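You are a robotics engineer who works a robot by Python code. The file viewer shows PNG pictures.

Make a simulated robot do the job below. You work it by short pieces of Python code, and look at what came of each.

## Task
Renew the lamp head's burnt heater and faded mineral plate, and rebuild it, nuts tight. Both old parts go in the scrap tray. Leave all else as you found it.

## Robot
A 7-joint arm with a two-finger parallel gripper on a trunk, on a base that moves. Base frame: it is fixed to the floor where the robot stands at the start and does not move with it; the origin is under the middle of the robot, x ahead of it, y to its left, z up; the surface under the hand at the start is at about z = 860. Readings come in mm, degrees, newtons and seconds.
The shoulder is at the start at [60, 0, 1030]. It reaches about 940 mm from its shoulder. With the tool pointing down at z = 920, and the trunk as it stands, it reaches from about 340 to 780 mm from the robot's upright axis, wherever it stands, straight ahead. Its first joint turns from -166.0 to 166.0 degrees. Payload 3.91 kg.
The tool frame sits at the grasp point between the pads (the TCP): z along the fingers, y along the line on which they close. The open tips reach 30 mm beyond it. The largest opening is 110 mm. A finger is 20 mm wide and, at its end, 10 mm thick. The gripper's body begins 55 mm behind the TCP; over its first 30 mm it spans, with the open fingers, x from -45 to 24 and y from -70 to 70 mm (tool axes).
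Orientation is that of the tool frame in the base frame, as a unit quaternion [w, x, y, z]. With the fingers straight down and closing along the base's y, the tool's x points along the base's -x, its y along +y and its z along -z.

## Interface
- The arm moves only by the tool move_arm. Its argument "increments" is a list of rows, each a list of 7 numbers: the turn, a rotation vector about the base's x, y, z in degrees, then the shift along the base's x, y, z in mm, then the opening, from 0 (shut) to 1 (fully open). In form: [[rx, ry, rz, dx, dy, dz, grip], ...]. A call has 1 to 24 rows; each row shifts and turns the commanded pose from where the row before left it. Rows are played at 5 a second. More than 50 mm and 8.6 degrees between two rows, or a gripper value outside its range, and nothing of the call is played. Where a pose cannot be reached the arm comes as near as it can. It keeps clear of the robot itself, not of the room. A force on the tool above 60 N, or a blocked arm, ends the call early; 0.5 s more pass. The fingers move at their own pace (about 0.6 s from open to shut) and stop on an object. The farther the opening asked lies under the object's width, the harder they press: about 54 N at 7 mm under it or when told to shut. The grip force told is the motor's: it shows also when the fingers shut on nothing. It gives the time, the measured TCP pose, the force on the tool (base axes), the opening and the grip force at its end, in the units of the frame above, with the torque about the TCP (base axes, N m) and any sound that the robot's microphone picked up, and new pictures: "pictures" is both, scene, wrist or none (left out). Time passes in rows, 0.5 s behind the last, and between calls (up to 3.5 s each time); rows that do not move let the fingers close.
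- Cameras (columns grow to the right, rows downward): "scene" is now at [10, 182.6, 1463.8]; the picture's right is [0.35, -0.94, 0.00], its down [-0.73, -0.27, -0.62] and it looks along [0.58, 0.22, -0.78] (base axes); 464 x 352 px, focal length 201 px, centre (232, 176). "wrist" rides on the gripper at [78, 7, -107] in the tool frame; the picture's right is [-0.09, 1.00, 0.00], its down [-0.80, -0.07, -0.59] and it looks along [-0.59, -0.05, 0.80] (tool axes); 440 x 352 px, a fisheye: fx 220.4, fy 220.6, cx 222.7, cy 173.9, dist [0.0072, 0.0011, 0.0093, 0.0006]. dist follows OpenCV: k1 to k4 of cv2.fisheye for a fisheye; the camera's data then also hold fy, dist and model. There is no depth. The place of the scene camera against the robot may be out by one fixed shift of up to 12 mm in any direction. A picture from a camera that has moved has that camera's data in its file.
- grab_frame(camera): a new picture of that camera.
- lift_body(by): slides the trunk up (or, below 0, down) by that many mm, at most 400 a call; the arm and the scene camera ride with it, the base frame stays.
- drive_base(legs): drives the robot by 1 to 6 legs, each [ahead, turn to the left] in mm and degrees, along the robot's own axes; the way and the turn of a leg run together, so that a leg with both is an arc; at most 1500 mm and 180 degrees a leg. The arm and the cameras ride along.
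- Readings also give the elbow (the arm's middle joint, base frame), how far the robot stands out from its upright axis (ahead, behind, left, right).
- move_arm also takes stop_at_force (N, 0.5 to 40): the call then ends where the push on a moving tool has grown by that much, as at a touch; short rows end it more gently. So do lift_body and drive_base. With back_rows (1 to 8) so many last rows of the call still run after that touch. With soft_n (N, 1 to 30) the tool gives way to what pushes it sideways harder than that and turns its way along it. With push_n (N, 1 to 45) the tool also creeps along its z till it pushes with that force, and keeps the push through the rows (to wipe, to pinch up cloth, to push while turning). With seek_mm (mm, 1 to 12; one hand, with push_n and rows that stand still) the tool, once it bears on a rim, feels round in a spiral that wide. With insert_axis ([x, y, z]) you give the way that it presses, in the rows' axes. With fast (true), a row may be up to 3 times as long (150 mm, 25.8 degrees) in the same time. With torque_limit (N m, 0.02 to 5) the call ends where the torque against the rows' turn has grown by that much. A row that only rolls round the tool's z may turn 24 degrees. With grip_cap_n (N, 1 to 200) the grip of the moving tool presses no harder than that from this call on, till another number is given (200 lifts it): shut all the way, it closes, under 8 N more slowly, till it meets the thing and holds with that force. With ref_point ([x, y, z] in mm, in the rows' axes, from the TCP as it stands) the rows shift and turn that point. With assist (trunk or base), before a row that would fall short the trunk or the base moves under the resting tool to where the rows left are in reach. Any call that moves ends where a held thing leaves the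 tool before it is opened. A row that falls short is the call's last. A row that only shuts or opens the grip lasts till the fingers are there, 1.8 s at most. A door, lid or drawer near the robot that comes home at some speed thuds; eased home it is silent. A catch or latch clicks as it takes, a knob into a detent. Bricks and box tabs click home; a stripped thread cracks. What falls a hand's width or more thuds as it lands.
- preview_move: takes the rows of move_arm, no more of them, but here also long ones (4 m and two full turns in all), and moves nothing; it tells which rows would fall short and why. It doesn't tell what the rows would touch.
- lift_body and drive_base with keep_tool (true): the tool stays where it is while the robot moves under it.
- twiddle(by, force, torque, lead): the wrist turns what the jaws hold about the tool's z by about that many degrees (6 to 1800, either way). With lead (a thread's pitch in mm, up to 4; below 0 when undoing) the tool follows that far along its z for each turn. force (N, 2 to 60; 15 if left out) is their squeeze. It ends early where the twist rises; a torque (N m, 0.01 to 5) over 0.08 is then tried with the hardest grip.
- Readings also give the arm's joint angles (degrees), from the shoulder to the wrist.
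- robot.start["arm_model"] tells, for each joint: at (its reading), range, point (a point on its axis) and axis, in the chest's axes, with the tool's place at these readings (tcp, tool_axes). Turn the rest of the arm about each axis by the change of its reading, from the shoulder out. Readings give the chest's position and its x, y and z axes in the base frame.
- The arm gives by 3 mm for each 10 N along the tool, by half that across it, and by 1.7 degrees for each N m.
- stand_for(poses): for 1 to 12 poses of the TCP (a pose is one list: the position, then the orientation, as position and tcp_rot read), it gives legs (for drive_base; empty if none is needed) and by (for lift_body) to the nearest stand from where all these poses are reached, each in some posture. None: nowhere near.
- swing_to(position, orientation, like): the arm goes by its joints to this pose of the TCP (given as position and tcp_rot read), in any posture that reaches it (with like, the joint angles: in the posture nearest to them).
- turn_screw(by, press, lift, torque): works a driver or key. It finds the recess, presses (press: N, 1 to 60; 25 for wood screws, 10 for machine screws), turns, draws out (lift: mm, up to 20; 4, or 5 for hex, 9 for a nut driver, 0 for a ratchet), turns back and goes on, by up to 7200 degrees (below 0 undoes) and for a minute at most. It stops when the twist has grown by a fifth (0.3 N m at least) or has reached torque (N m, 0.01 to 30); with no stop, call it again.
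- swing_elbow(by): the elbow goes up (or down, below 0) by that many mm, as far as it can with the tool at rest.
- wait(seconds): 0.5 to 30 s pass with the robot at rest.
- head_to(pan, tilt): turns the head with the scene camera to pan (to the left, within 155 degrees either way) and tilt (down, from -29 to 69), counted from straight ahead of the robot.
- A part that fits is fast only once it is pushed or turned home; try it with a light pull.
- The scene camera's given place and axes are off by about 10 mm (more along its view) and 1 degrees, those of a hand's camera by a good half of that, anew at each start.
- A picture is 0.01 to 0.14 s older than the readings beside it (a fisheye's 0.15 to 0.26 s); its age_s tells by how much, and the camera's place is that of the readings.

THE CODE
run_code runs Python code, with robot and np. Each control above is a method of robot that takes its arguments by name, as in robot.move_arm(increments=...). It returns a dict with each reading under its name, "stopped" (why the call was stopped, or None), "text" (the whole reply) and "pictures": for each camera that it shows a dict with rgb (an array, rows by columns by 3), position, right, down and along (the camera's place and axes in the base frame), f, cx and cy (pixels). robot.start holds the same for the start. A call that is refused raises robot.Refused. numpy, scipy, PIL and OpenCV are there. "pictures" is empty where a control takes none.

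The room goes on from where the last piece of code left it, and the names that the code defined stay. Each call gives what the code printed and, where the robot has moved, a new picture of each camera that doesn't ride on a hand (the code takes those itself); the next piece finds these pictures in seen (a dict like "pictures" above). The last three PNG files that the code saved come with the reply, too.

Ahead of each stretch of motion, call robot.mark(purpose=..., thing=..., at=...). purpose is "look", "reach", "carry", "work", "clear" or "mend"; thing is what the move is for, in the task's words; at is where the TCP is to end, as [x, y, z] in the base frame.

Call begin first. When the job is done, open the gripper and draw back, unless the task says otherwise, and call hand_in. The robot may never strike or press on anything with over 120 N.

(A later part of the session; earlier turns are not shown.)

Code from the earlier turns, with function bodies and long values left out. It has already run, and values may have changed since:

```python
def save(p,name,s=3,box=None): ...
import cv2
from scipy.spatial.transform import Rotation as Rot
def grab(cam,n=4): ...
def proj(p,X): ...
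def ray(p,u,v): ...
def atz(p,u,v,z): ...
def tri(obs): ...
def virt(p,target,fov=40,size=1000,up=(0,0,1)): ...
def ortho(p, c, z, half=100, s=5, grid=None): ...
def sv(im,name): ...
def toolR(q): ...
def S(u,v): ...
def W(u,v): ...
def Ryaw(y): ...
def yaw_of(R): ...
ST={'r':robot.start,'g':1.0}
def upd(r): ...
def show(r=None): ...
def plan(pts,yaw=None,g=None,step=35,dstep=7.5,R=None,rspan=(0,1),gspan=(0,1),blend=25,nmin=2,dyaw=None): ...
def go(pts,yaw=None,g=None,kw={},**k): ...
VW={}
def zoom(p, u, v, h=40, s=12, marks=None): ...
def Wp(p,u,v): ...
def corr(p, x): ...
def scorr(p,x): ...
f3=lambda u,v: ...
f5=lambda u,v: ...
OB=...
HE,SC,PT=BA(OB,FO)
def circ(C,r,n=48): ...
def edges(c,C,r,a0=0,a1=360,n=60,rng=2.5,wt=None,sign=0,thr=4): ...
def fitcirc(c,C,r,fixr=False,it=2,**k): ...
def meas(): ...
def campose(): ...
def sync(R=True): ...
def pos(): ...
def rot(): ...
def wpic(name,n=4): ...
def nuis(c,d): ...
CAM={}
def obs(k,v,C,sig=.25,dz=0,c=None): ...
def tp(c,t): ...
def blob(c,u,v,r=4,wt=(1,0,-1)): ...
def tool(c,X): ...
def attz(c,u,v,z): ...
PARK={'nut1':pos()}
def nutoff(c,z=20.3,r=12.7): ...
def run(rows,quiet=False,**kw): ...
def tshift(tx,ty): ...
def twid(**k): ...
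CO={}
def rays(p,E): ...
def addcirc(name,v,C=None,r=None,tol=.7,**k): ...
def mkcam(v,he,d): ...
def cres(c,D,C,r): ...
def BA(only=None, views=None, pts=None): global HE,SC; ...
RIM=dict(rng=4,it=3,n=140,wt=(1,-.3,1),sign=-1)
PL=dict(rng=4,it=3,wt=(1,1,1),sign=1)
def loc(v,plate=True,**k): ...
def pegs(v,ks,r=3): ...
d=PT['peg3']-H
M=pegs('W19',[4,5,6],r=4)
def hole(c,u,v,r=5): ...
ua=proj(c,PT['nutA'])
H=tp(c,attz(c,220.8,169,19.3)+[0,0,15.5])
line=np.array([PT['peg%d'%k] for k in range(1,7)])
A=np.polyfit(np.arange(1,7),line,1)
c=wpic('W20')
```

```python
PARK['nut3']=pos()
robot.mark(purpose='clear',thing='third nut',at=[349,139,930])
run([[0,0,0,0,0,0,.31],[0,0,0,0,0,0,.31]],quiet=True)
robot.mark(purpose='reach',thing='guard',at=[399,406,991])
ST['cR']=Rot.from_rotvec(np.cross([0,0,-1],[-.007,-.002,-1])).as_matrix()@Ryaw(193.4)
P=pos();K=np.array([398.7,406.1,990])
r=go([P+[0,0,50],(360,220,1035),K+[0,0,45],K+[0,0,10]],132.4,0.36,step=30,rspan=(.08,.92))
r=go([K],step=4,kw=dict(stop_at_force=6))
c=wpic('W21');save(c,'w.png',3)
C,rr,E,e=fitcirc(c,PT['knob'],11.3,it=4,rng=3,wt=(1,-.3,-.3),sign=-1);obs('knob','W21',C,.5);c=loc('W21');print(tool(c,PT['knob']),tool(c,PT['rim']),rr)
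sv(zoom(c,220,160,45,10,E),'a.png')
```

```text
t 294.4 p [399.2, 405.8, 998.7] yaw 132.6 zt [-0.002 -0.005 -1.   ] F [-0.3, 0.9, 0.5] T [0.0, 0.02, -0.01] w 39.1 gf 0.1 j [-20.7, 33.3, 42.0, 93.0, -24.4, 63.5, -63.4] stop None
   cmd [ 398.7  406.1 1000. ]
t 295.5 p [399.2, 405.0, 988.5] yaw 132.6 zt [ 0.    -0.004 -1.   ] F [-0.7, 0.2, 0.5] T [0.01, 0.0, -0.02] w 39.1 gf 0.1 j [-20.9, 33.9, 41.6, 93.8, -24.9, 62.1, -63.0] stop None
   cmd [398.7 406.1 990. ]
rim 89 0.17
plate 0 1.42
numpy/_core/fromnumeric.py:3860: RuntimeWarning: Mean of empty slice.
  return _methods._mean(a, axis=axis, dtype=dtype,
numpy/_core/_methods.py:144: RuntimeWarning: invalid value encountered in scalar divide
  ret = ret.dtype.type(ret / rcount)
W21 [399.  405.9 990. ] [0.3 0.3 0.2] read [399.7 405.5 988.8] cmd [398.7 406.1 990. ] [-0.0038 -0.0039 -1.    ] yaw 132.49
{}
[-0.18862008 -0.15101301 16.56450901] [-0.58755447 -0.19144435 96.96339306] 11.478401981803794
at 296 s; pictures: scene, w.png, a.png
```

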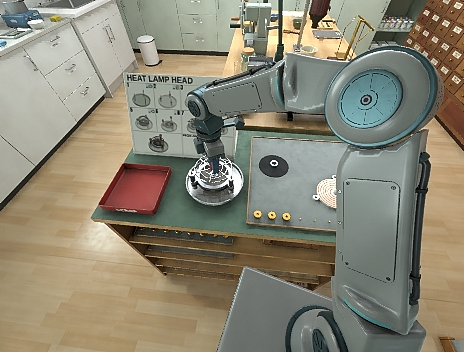

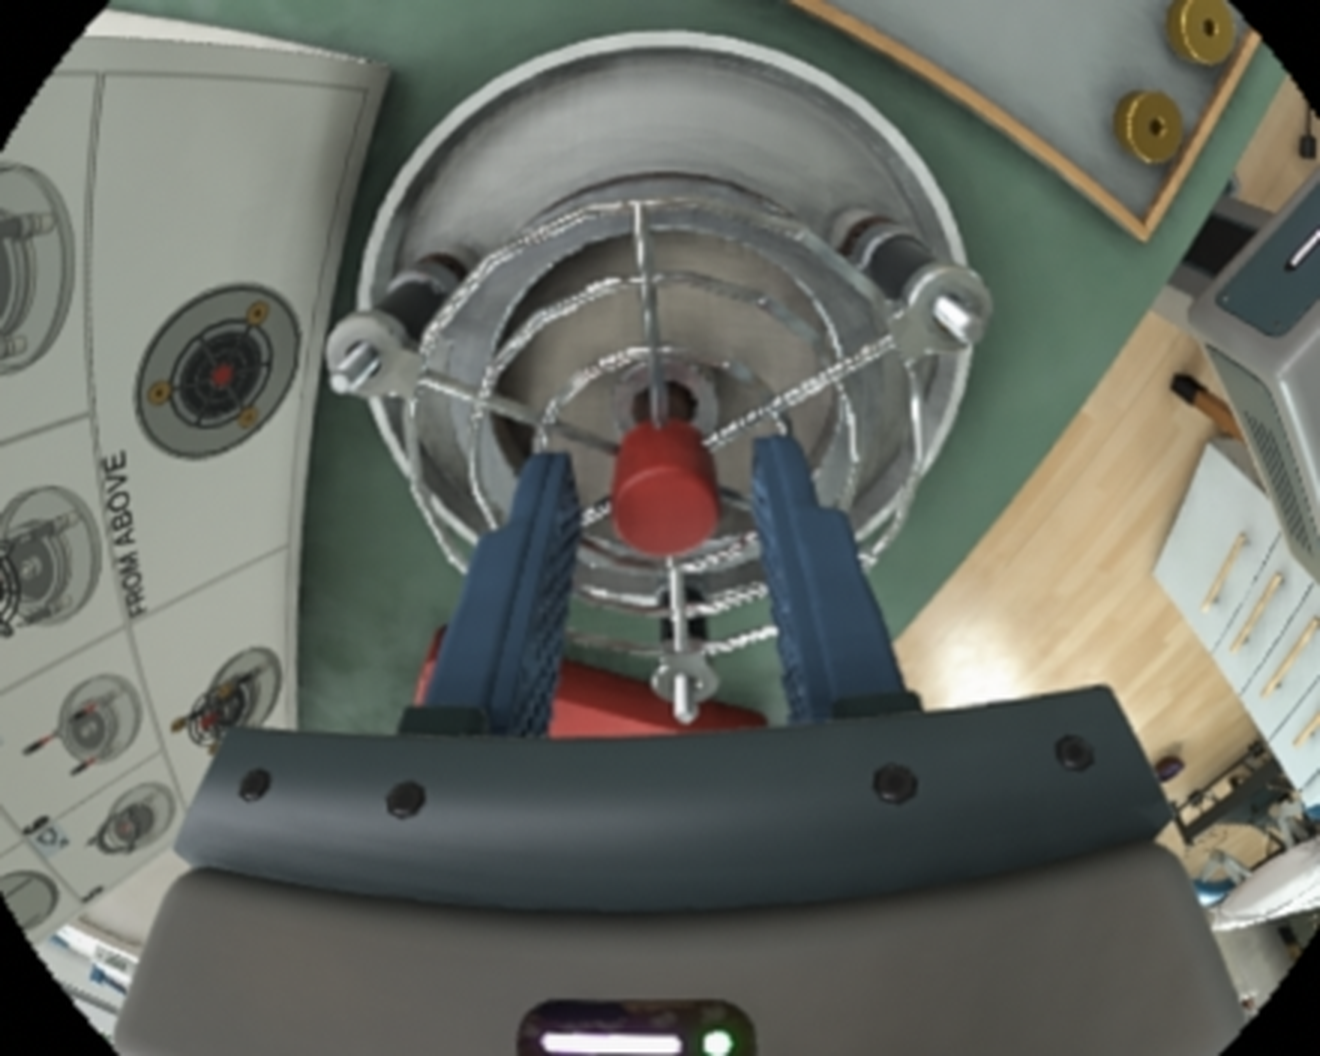

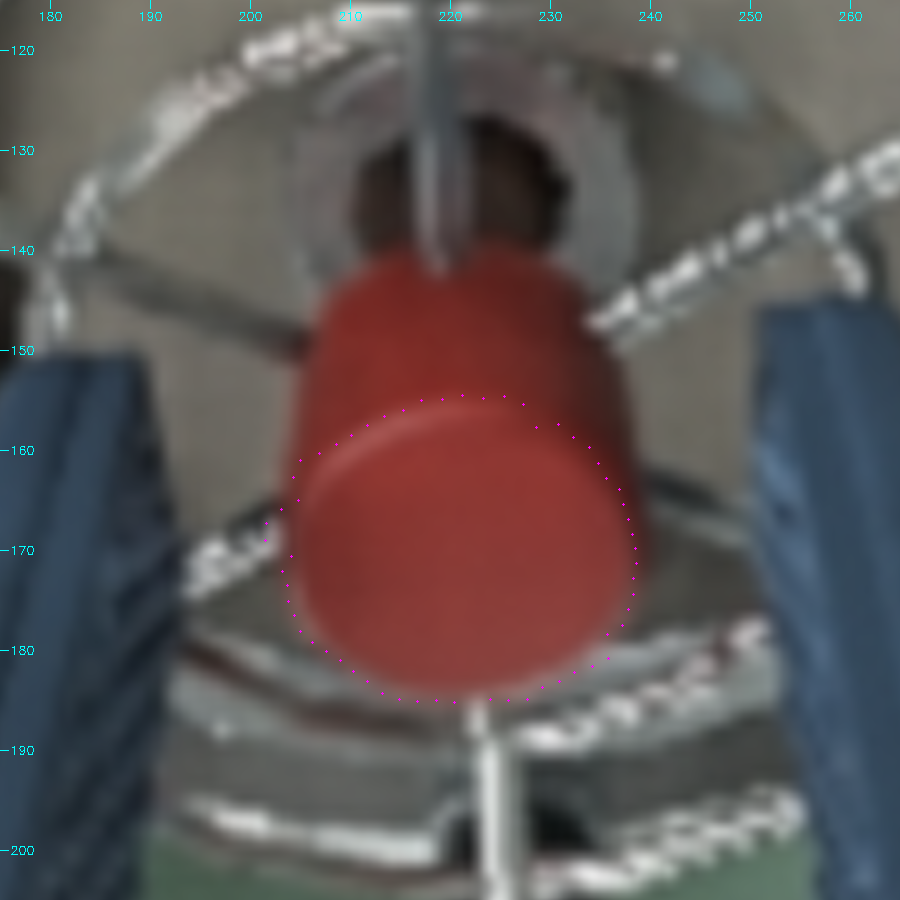

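```python
del CO['plate']['W21']
robot.mark(purpose='carry',thing='guard',at=[659,112,905])
r=run([[0,0,0,0,0,0,0.0]]*2,grip_cap_n=45)
c=wpic('W22')
r=go([pos()+[0,0,32]],step=6,kw=dict(stop_at_force=8))
c=wpic('W23');save(c,'w.png',3)
```

```text
t 296.7 p [399.2, 405.3, 988.6] yaw 132.5 zt [-0.005  0.002 -1.   ] F [0.2, 0.7, 0.8] T [0.03, -0.02, 0.0] w 22.4 gf 41.9 j [-20.6, 33.9, 41.8, 94.0, -24.6, 61.7, -63.2] stop None
   cmd [398.7 406.1 990. ]
   {'mean force': [-0.18, 0.21, -0.17]}
t 298.5 p [398.0, 404.8, 1022.0] yaw 132.5 zt [-0.005  0.002 -1.   ] F [-1.2, -0.3, -0.3] T [0.0, 0.02, 0.0] w 22.4 gf 42.6 j [-19.8, 31.8, 42.9, 91.5, -22.8, 65.9, -64.7] stop None
   cmd [ 398.7  406.1 1022. ]
at 299 s; pictures: scene, w.png
```

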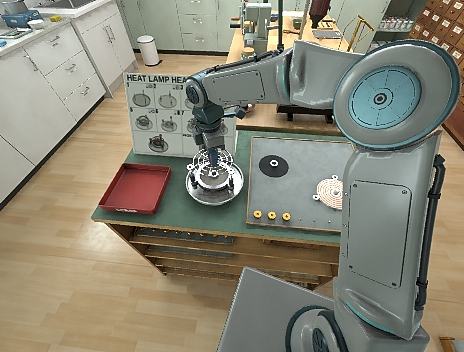

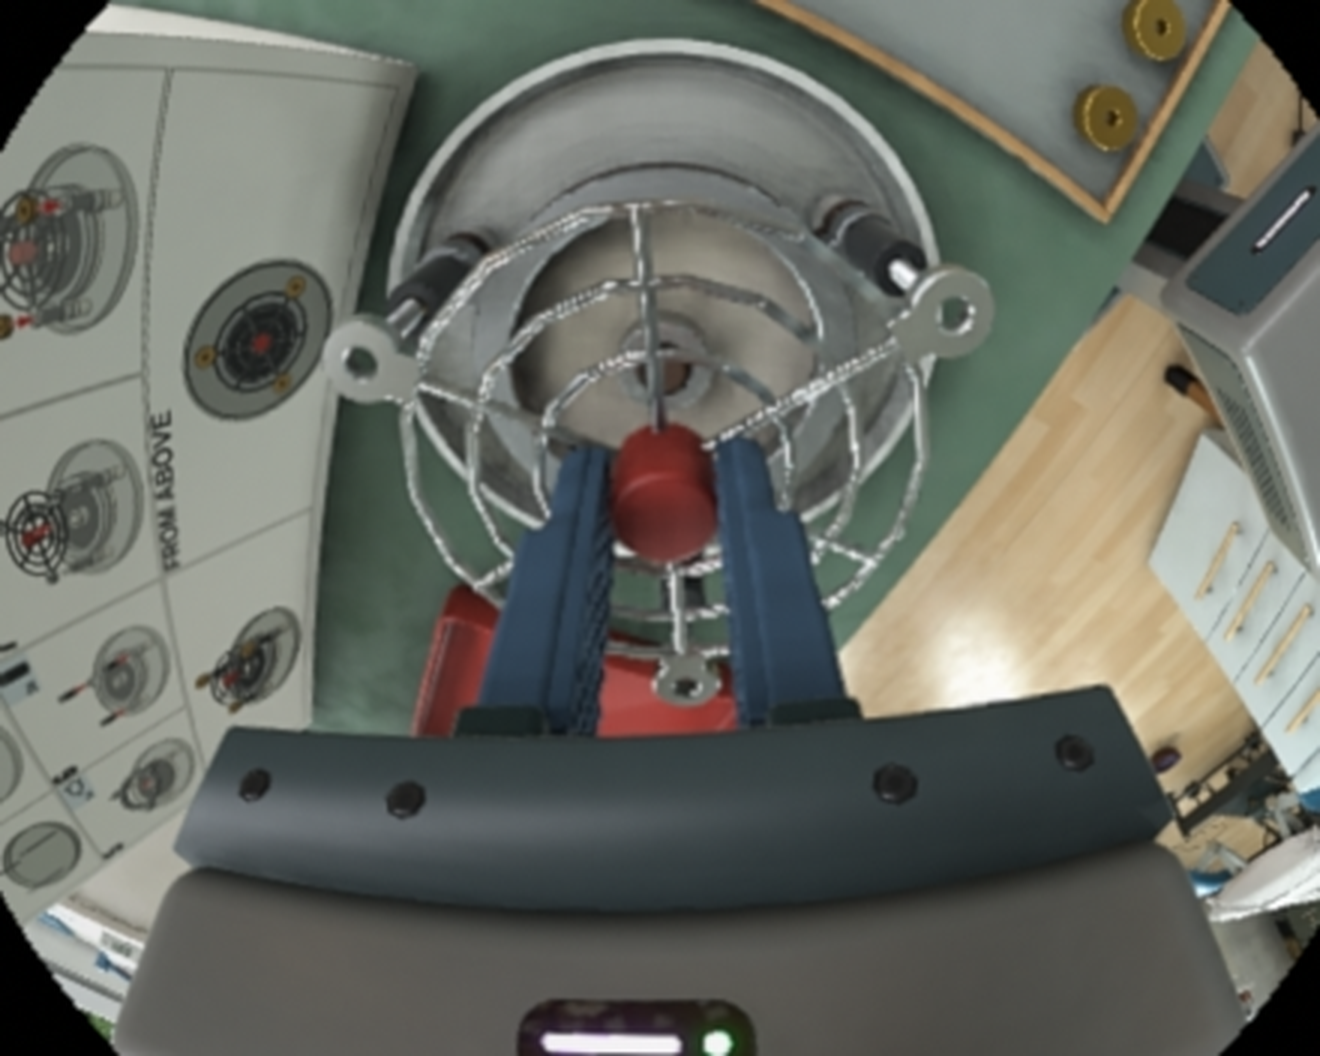

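```python
P=pos();G=np.array([654,90,903.])
rows=plan([P+[0,0,12],(520,235,1025),G+[0,0,55],G+[0,0,14]],132.4,0.0,step=32)
pv=robot.preview_move(increments=rows)['text'];print(len(rows),pv)
if 'every row' in pv:
    r=run(rows)
    r=go([G+[0,0,-8]],step=4,kw=dict(stop_at_force=4))
    c=wpic('W24');save(c,'w.png',3)
```

```text
18 every row is in reach
t 302.5 p [653.2, 89.9, 915.7] yaw 132.6 zt [ 0.005 -0.002 -1.   ] F [-0.5, -1.1, -1.2] T [0.0, 0.01, 0.01] w 22.4 gf 41.8 j [11.6, 47.3, 33.6, 80.3, -28.0, 60.6, -105.5] stop None
   cmd [654.  90. 917.]
t 304.3 p [654.1, 89.3, 901.2] yaw 132.6 zt [ 0.003 -0.003 -1.   ] F [-0.1, -0.3, 1.3] T [0.06, 0.08, 0.03] w 22.4 gf 41.9 j [11.4, 48.4, 33.0, 80.8, -28.6, 59.0, -105.1] stop stopped in row 6: the force on the tool changed by as much as was asked; the commanded pose now lies on the row's line, as far along as the tool got
   cmd [654.   90.  901.8]
at 304 s; pictures: scene, w.png
```

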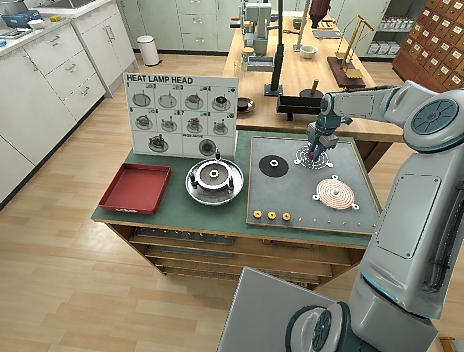

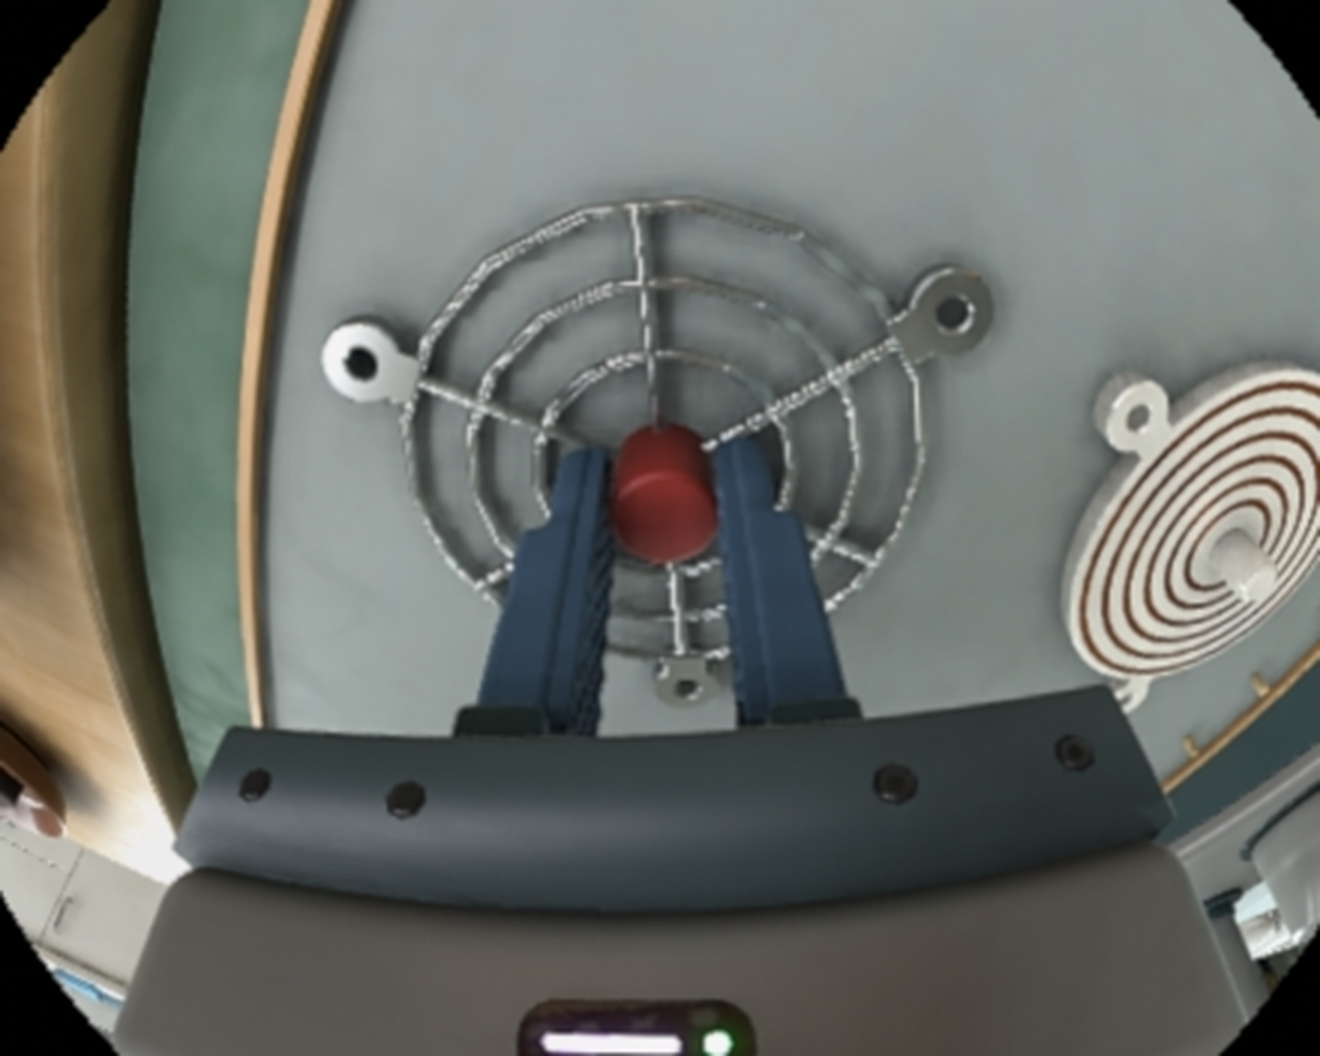

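```python
PARK['guard']=pos()
c=loc('W22',plate=False);c=loc('W23',plate=False)
def ruler(c,X,r,zs,u,v,h,s):
    im=zoom(c,u,v,h,s)
    d=c['position'][:2]-X[:2];d/=np.linalg.norm(d)
    for z in zs:
        q=proj(c,[X[0]+d[0]*r,X[1]+d[1]*r,z]);x,y=int((q[0]-u+h)*s),int((q[1]-v+h)*s)
        cv2.circle(im,(x,y),2,(255,0,255),-1)
        if z%10==0: cv2.putText(im,str(z),(x+5,y+4),0,.45,(255,255,0),1)
    return im
c=CAM['W16'];a=ruler(c,PT['n1'],8,range(865,960,5),220,130,35,14)
c=CAM['W23'];q=proj(c,[*PT['n3'][:2],930]);b=ruler(c,PT['n3'],8,range(865,975,5),int(q[0]),int(q[1]),35,14)
sv(a,'a.png');sv(b,'b.png')
c=CAM['W13'];q=proj(c,[*PT['n3'][:2],900]);sv(ruler(c,PT['n3'],8,range(865,975,5),35,int(q[1]),35,14),'c.png')
```

```text
rim 97 0.13
W22 [398.9 405.9 988.5] [0.5 0.4 0.3] read [399.7 406.8 988.2] cmd [398.7 406.1 990. ] [-0.0049  0.0012 -1.    ] yaw 132.54
{}
rim 99 0.13
W23 [ 398.9  405.6 1019. ] [0.6 0.5 0.3] read [ 399.6  405.9 1021.3] cmd [ 398.7  406.1 1022. ] [-0.0057  0.0016 -1.    ] yaw 132.55
{}
at 304 s; pictures: a.png, b.png, c.png
```

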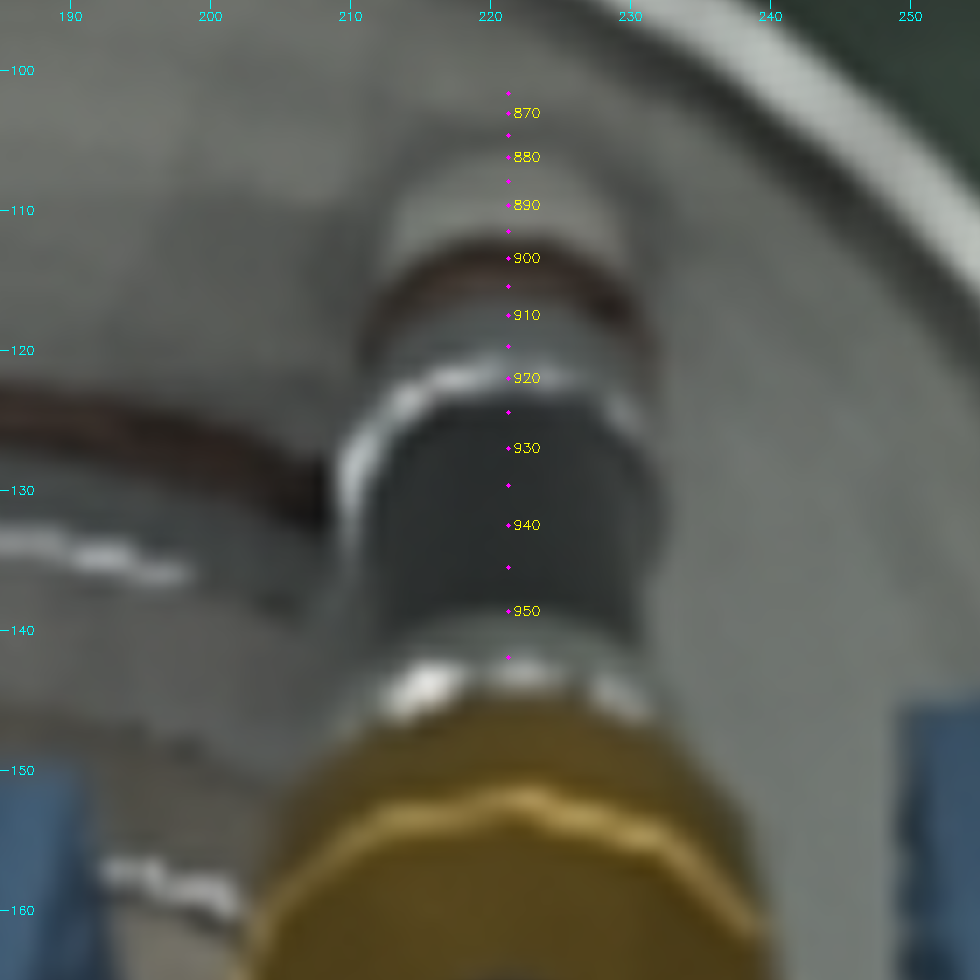

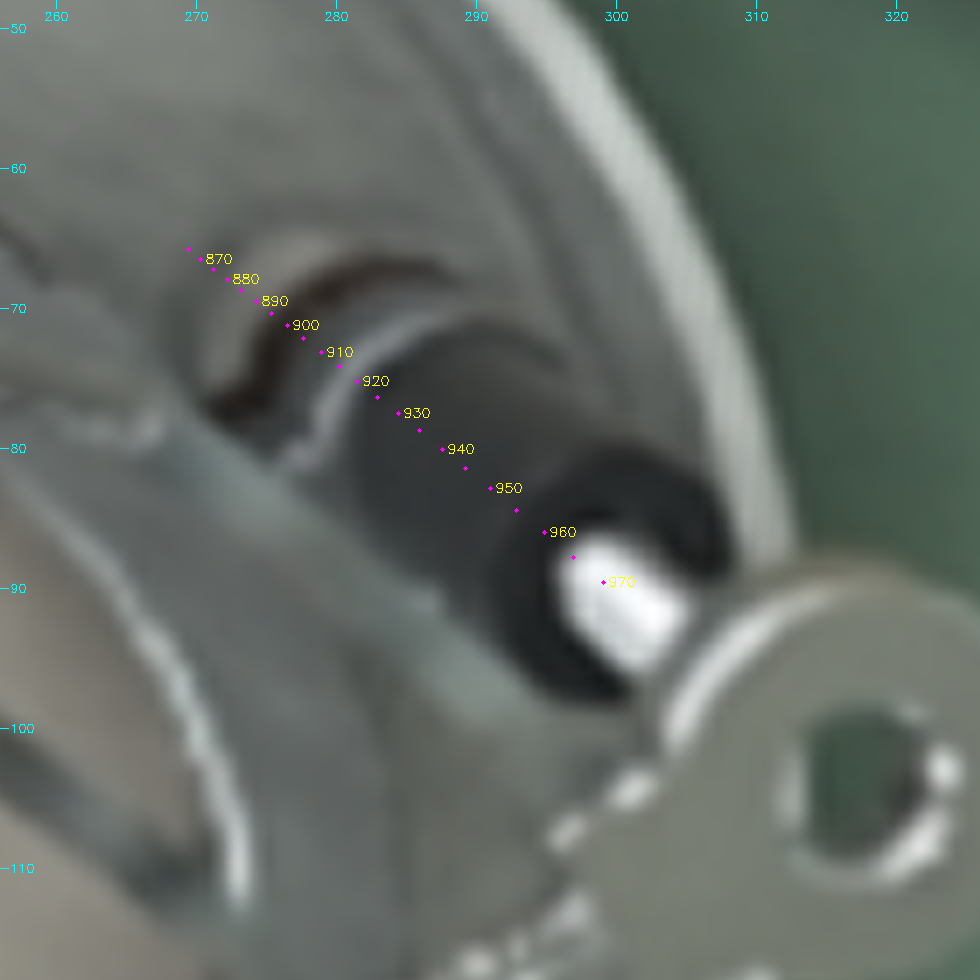

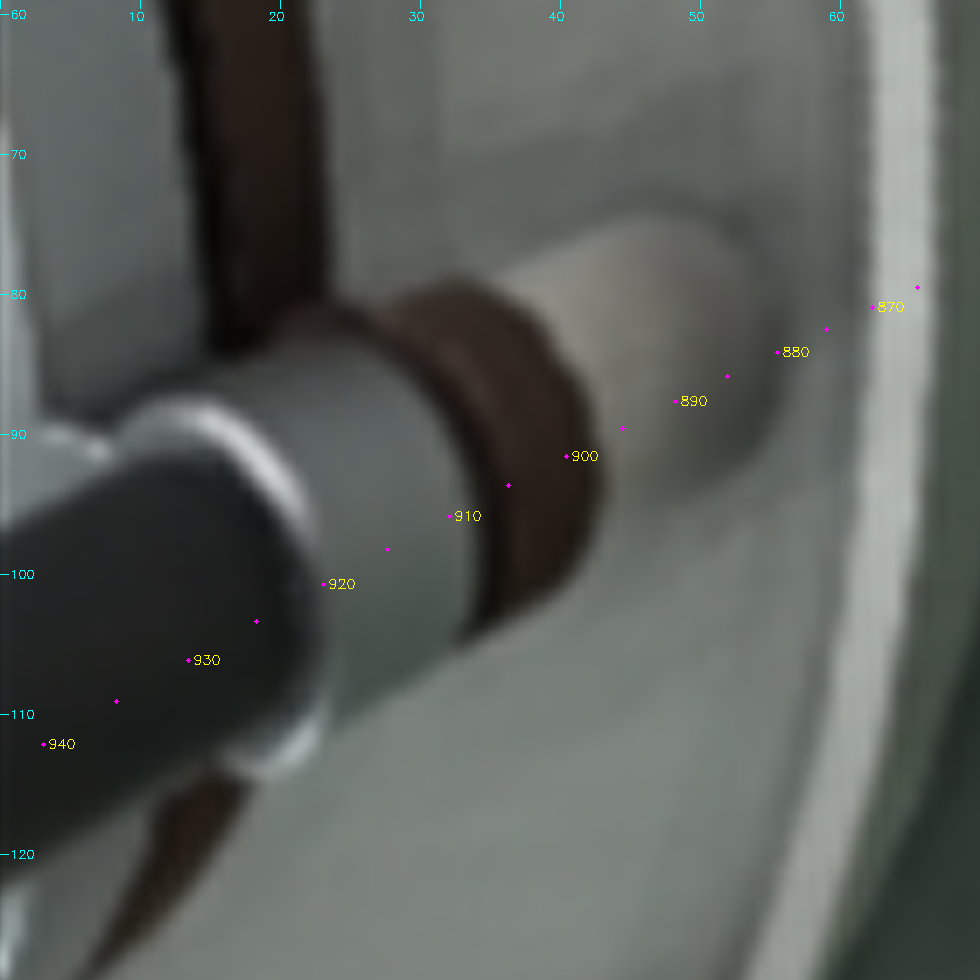

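```python
robot.mark(purpose='clear',thing='guard',at=[654,90,940])
run([[0,0,0,0,0,0,.31],[0,0,0,0,0,0,.31]],quiet=True)
STUD={k:PT[k][:2].copy() for k in('n1','n2','n3')}
def at(k,z): return np.array([*STUD[k],z],float)
robot.mark(purpose='reach',thing='first spacer',at=at('n3',968).round().tolist())
P=pos()
r=go([P+[0,0,50],(480,240,1020),at('n3',1025),at('n3',978)],132.4,0.31,step=32)
r=go([at('n3',968)],step=4,kw=dict(stop_at_force=6))
c=wpic('W25');save(c,'w.png',3)
def loc(v,plate=False,**k):
    C,r,E,e=addcirc('rim',v,**RIM);print('rim',len(E),round(e,2))
    if plate:
        C,r,E,e=addcirc('plate',v,**PL);print('plate',len(E),round(e,2))
        if len(E)<15: del CO['plate'][v]
    BA(views=[v],**k);return CAM[v]
c=loc('W25',True);print(tool(c,at('n3',954)))
sv(zoom(c,220,165,45,10,np.vstack([proj(c,circ(at('n3',954),8)),proj(c,circ(at('n3',971),3,16))])),'a.png')
```

```text
t 309.1 p [375.3, 335.8, 977.8] yaw 132.6 zt [ 0.003 -0.003 -1.   ] F [-0.1, -1.1, 0.7] T [0.03, 0.02, -0.05] w 34.1 gf 0.1 j [-12.9, 25.2, 42.6, 109.0, -21.2, 53.8, -67.0] stop None
   cmd [376.  335.9 978. ]
t 310.2 p [375.9, 335.8, 967.4] yaw 132.6 zt [ 0.003 -0.003 -1.   ] F [0.2, -0.4, -0.3] T [0.02, 0.01, -0.04] w 34.1 gf 0.0 j [-13.4, 26.0, 42.0, 109.6, -22.0, 52.6, -66.4] stop None
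   cmd [376.  335.9 968. ]
rim 114 0.16
plate 2 1.99
W25 [375.7 335.9 969.1] [0.4 0.3 0.4] read [376.5 336.4 967. ] cmd [376.  335.9 968. ] [ 0.0007 -0.0035 -1.    ] yaw 132.54
{}
[ 0.10837148 -0.25236338 15.10266293]
at 310 s; pictures: scene, w.png, a.png
```

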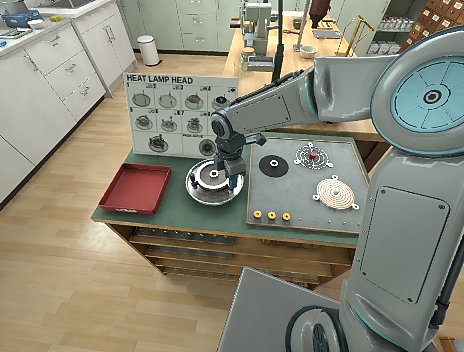

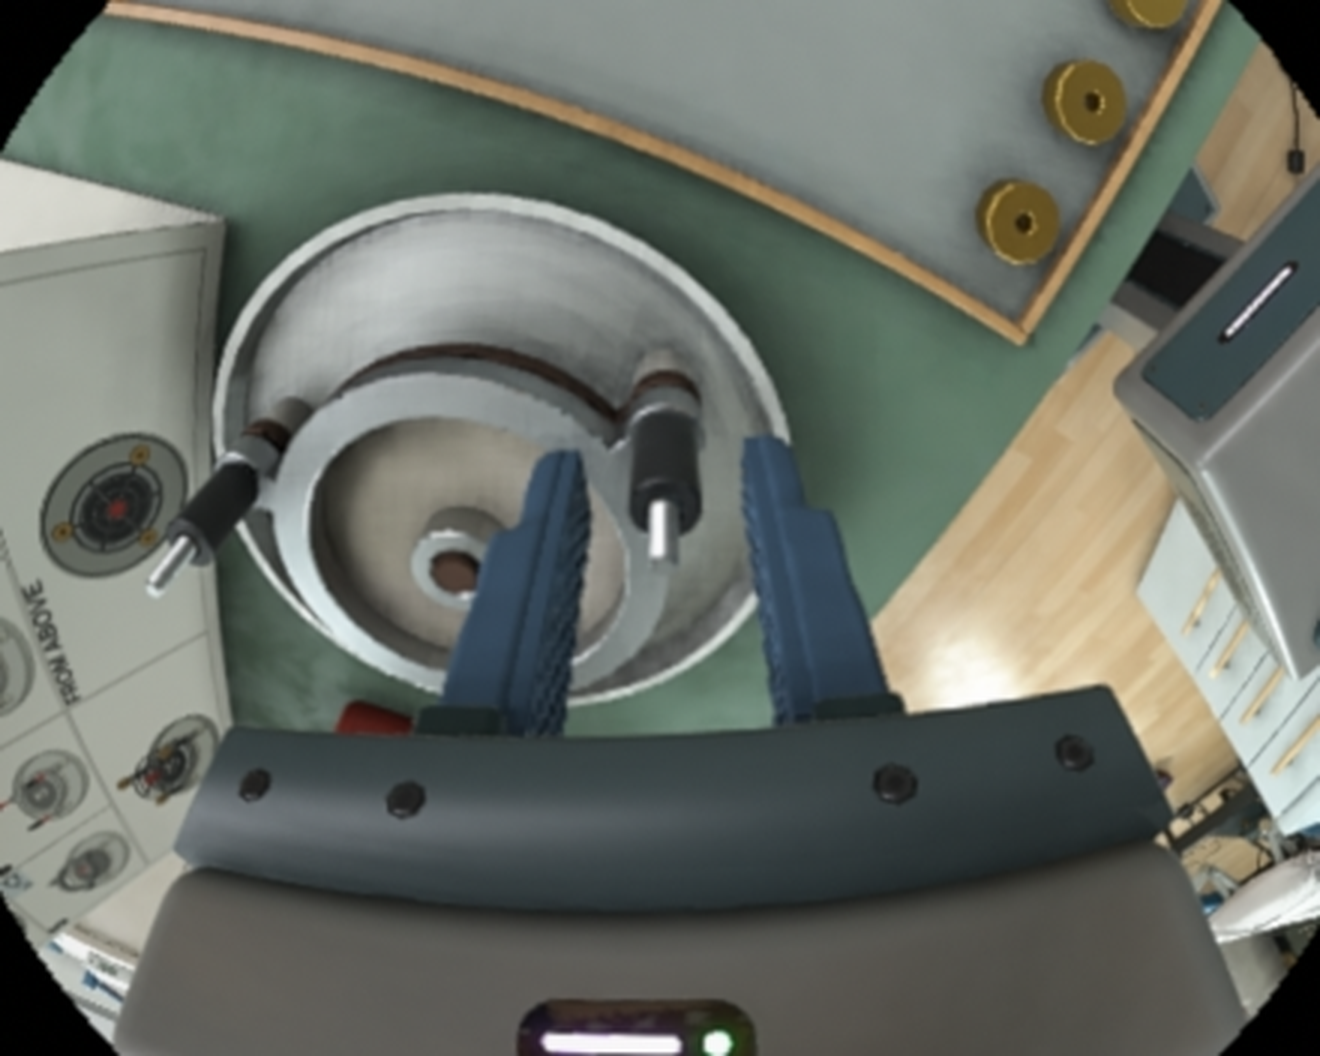

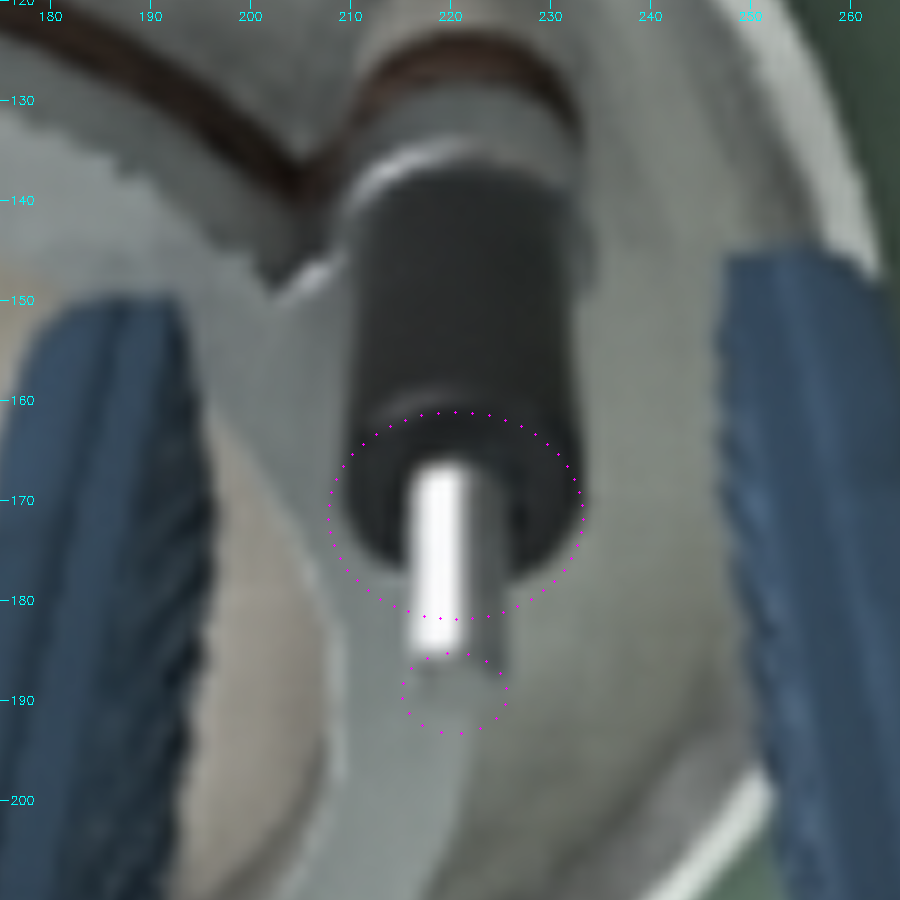

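```python
robot.mark(purpose='carry',thing='first spacer',at=[361,95,910])
r=run([[0,0,0,0,0,0,0.0]]*2,grip_cap_n=25)
c=wpic('W26')
r=go([pos()+[0,0,58]],step=8,kw=dict(stop_at_force=8))
c=wpic('W27');sv(zoom(c,220,155,45,10),'b.png')
if not r['stopped']:
    T=np.array([*PT['peg4'][:2],945])
    r=go([pos()+[0,0,8],(365,200,1020),T+[0,0,30],T],132.4,0.0,step=32)
    c=wpic('W28');save(c,'w.png',3);M=pegs('W28',[4,5,6]);sv(zoom(c,220,150,45,10,M),'a.png')
```

```text
t 311.9 p [375.5, 335.9, 967.4] yaw 132.6 zt [ 0.003  0.001 -1.   ] F [0.0, 0.3, -0.2] T [0.0, 0.01, 0.02] w 14.3 gf 21.3 j [-13.1, 25.9, 42.2, 109.8, -21.8, 52.3, -66.6] stop None
   cmd [376.  335.9 968. ]
   {'mean force': [0.05, 0.06, 0.11]}
t 314.8 p [376.0, 335.3, 1026.1] yaw 132.6 zt [ 0. -0. -1.] F [0.3, -0.2, -0.4] T [-0.02, 0.01, 0.01] w 14.1 gf 21.1 j [-10.5, 21.3, 44.8, 105.5, -17.1, 60.1, -70.6] stop None
   cmd [ 376.   335.9 1026. ]
t 317.5 p [362.0, 96.2, 946.0] yaw 132.6 zt [ 0.003  0.001 -1.   ] F [0.0, 0.1, 0.1] T [0.04, 0.02, 0.02] w 14.1 gf 20.7 j [16.9, 6.3, 36.0, 137.2, -5.9, 37.7, -109.1] stop None
   cmd [360.7  95.3 945. ]
at 317 s; pictures: scene, b.png, w.png, a.png
```

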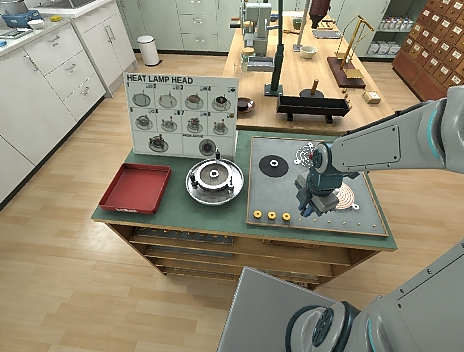

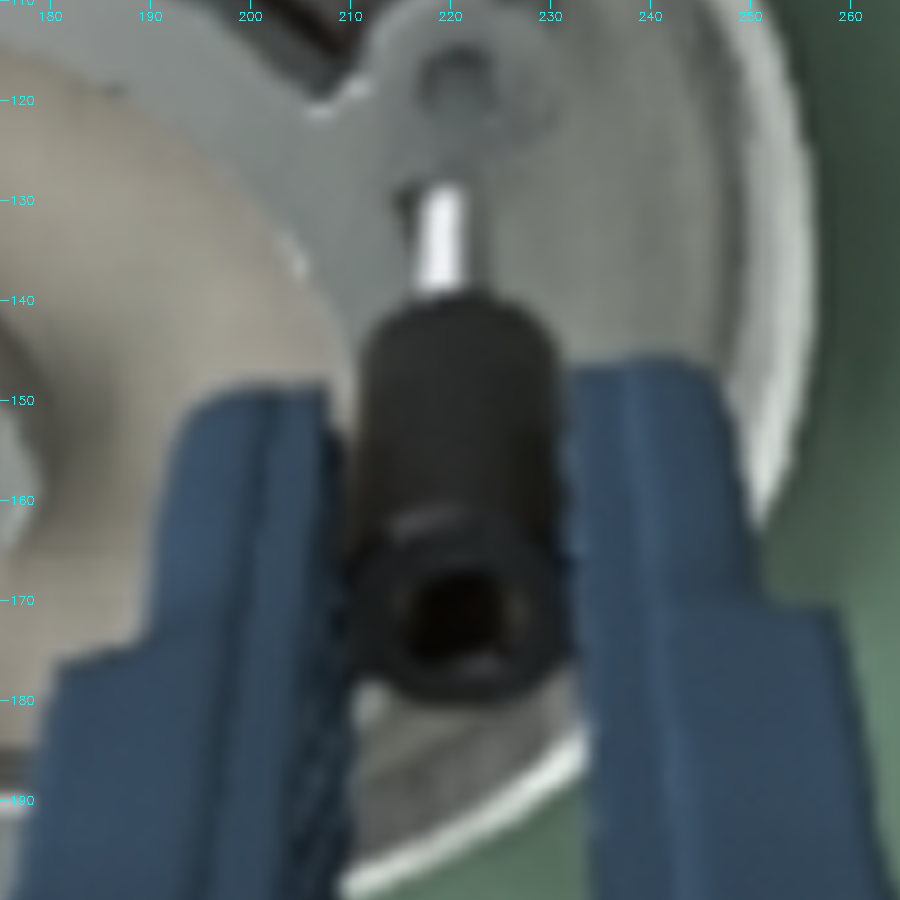

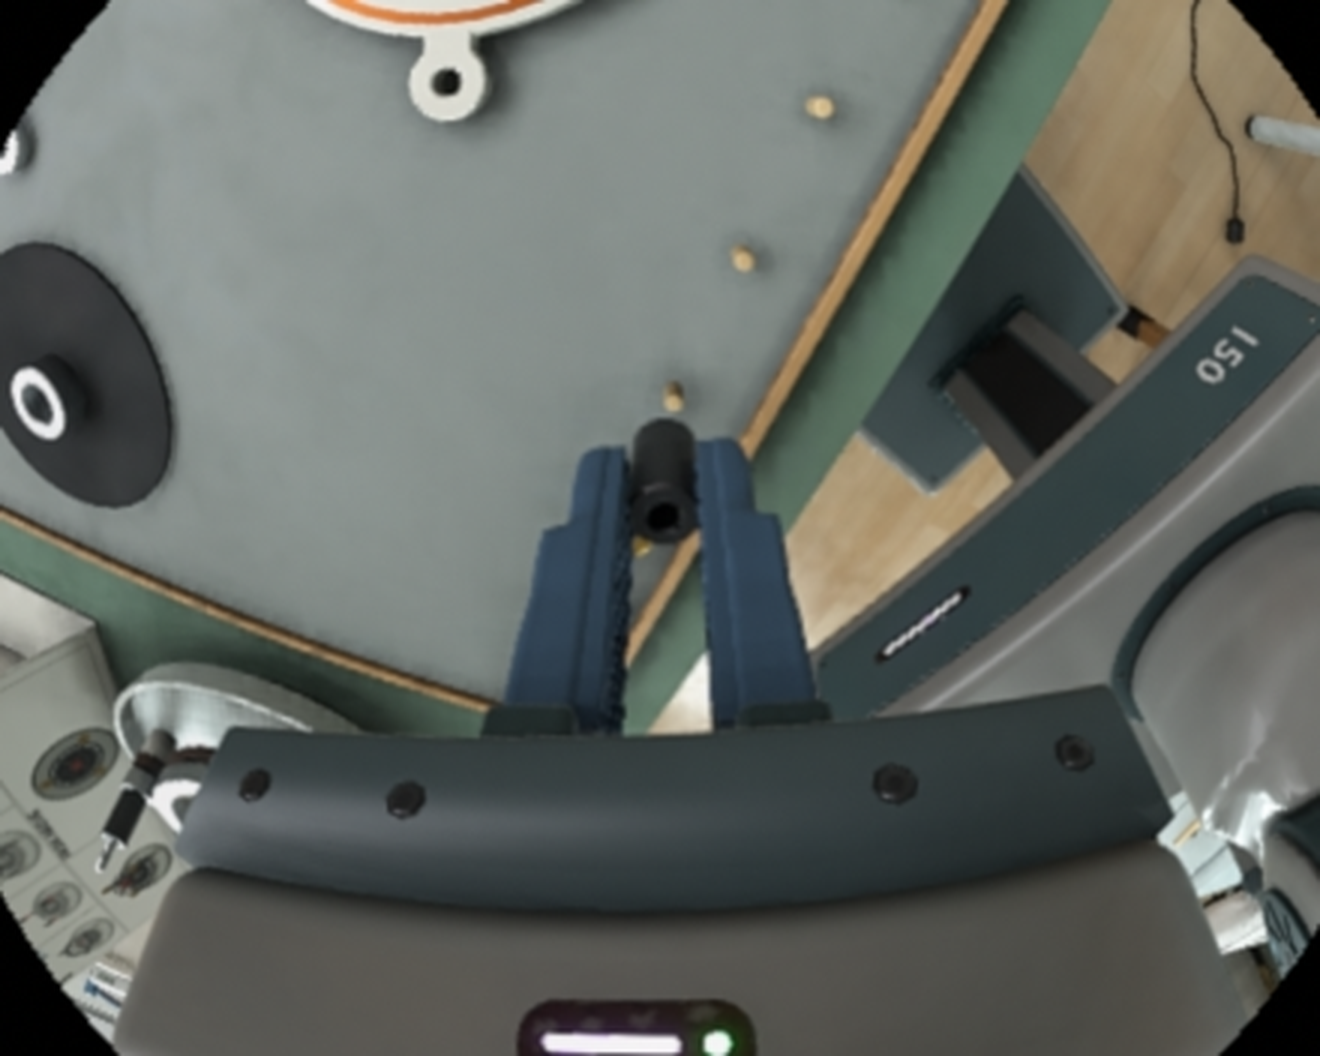

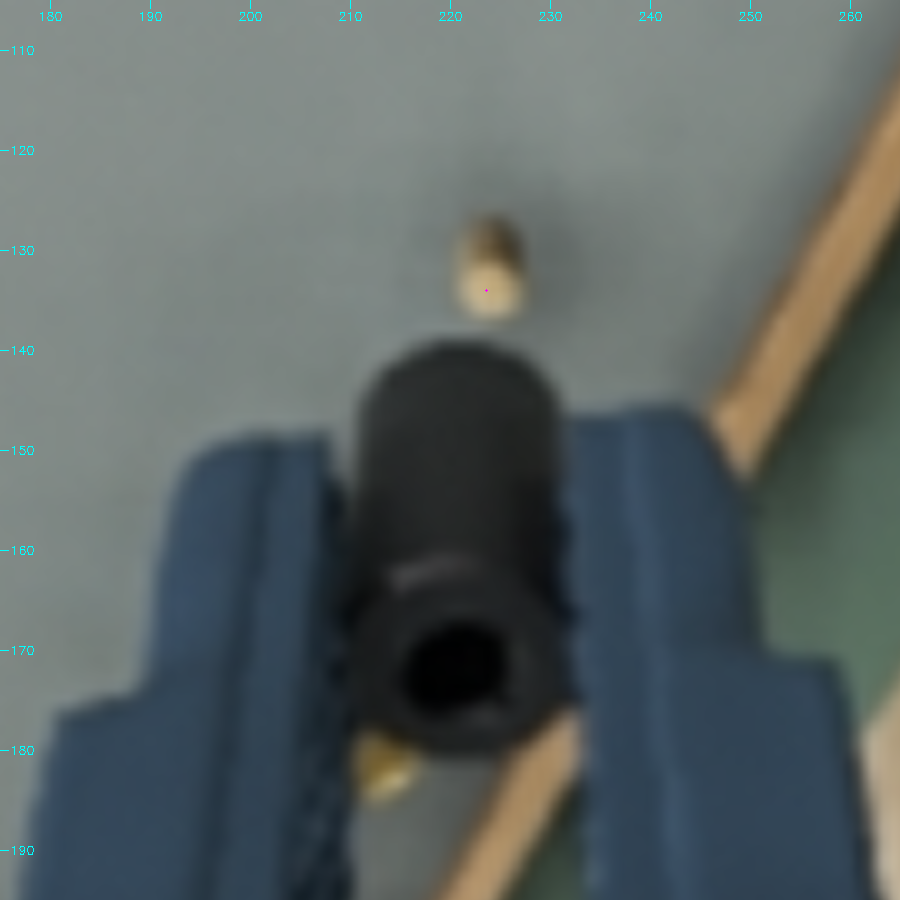

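```python
def setobs(k,v,u,w,s=.3): OB[k]=[o for o in OB.get(k,[]) if o[0]!=v]+[(v,u,w,s)]
setobs('peg4','W28',224.1,134.1);setobs('ear','W28',*hole(c,149,27,4),.4)
C,rr,E,e=addcirc('plate','W28',**PL);print(len(E),e)
BA(views=['W28'],pts=['peg4','peg5','peg6','ear'])
c=CAM['W28'];top=attz(c,220.6,171.4,15.3);bot=attz(c,221.0,139.1,45)-[7.5,0,0];print(top,bot,tool(c,PT['peg4']))
H=tp(c,[top[0],top[1],45]);d=PT['peg4']-H;print(d)
if np.hypot(*d[:2])<4:
    P=pos()+[d[0],d[1],0]
    r=go([P+[0,0,-12],P+[0,0,-42]],step=5,blend=8,kw=dict(stop_at_force=4))
    c=wpic('W29');sv(zoom(c,220,140,70,7),'a.png')
```

```text
35 0.3911938898570284
peg4 [360.1  94.8 872.2] [0.4 0.3 0.8] 0
peg5 [371.3  50.8 872.6] [0.3 0.5 0.7] 0
peg6 [382.5   6.9 872.7] [0.3 0.8 0.8] 0
ear [460.9  55.9 870.9] [0.4 0.6 1. ] 0
W28 [363.3  94.6 945.4] [0.5 0.6 0.7] read [362.   96.7 946.3] cmd [360.7  95.3 945. ] [-0.005  -0.0004 -1.    ] yaw 132.39
{('ear', 'W0'): [-0.1, 0.8]}
[ 0.33369024 -0.17169597 15.3       ] [ 0.23503203  0.59627232 45.        ] [-2.08389923  2.04404849 73.23145961]
[ -3.40683435   0.28010348 -28.21497113]
t 320.1 p [356.5, 95.0, 910.8] yaw 132.6 zt [ 0.003  0.001 -1.   ] F [0.9, 1.0, 0.6] T [0.01, -0.01, -0.02] w 14.1 gf 21.0 j [14.0, 11.4, 34.0, 139.8, -12.3, 31.2, -102.6] stop stopped in row 11: the force on the tool changed by as much as was asked; the commanded pose now lies on the row's line, as far along as the tool got
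   cmd [357.3  95.6 910.3]
at 320 s; pictures: scene, a.png
```

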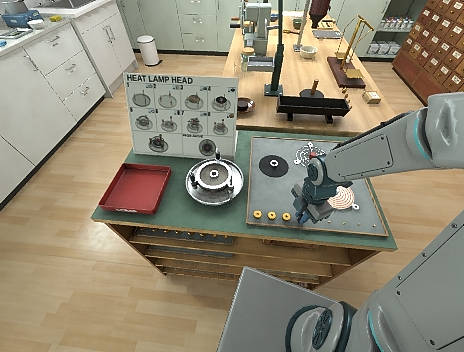

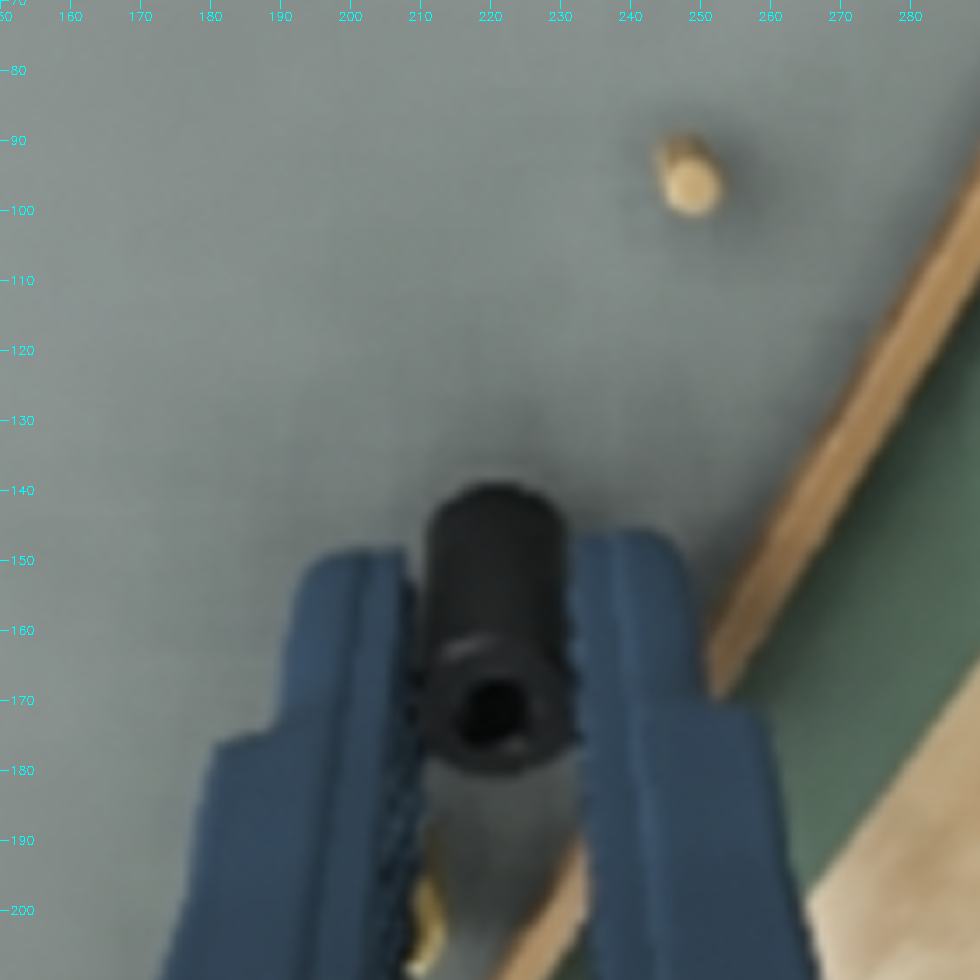

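```python
M=pegs('W29',[5,6],r=5);setobs('ear','W29',*hole(c,*proj(c,PT['ear']),5),.4);addcirc('plate','W29',**PL);BA(views=['W29'])
print(tool(CAM['W29'],PT['peg4']))
PARK['sp1']=pos()
def release(thing,g=.27):
    robot.mark(purpose='clear',thing=thing,at=(pos()+[0,0,40]).round().tolist())
    run([[0,0,0,0,0,0,g],[0,0,0,0,0,0,g]],quiet=True)
if tool(CAM['W29'],PT['peg4'])[2]<41:
    release('first spacer')
    robot.mark(purpose='reach',thing='second spacer',at=at('n2',968).round().tolist())
    P=pos()
    r=go([P+[0,0,50],(345,250,1030),at('n2',1030),at('n2',978)],132.4,0.31,step=32)
    r=go([at('n2',968)],step=4,kw=dict(stop_at_force=6))
    c=wpic('W30');c=loc('W30',True);print(tool(c,at('n2',954)))
    sv(zoom(c,220,165,45,10,np.vstack([proj(c,circ(at('n2',953),7.5)),proj(c,circ(at('n2',971),3,16))])),'a.png');save(c,'w.png',3)
```

```text
W29 [359.4  94.8 909.6] [0.2 0.2 0.6] read [357.2  95.1 910.8] cmd [357.3  95.6 910.3] [-0.0036 -0.0029 -1.    ] yaw 132.36
{}
[ 0.47498644 -0.68921407 37.40902839]
t 325.2 p [348.5, 459.4, 976.7] yaw 132.5 zt [ 0. -0. -1.] F [0.0, -0.8, 0.0] T [-0.01, 0.0, -0.03] w 33.8 gf 0.2 j [-30.2, 36.4, 40.5, 91.4, -25.9, 61.8, -54.9] stop None
   cmd [348.6 460.7 978. ]
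t 326.3 p [348.5, 460.5, 967.8] yaw 132.5 zt [ 0. -0. -1.] F [0.6, -0.2, 0.3] T [-0.01, -0.01, 0.0] w 33.8 gf 0.1 j [-30.6, 37.1, 40.1, 91.9, -26.4, 60.7, -54.5] stop None
   cmd [348.6 460.7 968. ]
rim 76 0.12
plate 0 0.6
W30 [347.5 461.5 968.8] [0.6 0.5 0.3] read [349.  461.4 967.9] cmd [348.6 460.7 968. ] [-0.0012 -0.0012 -1.    ] yaw 132.52
{}
[ 1.40861312 -0.28807598 14.76193758]
at 326 s; pictures: scene, a.png, w.png
```

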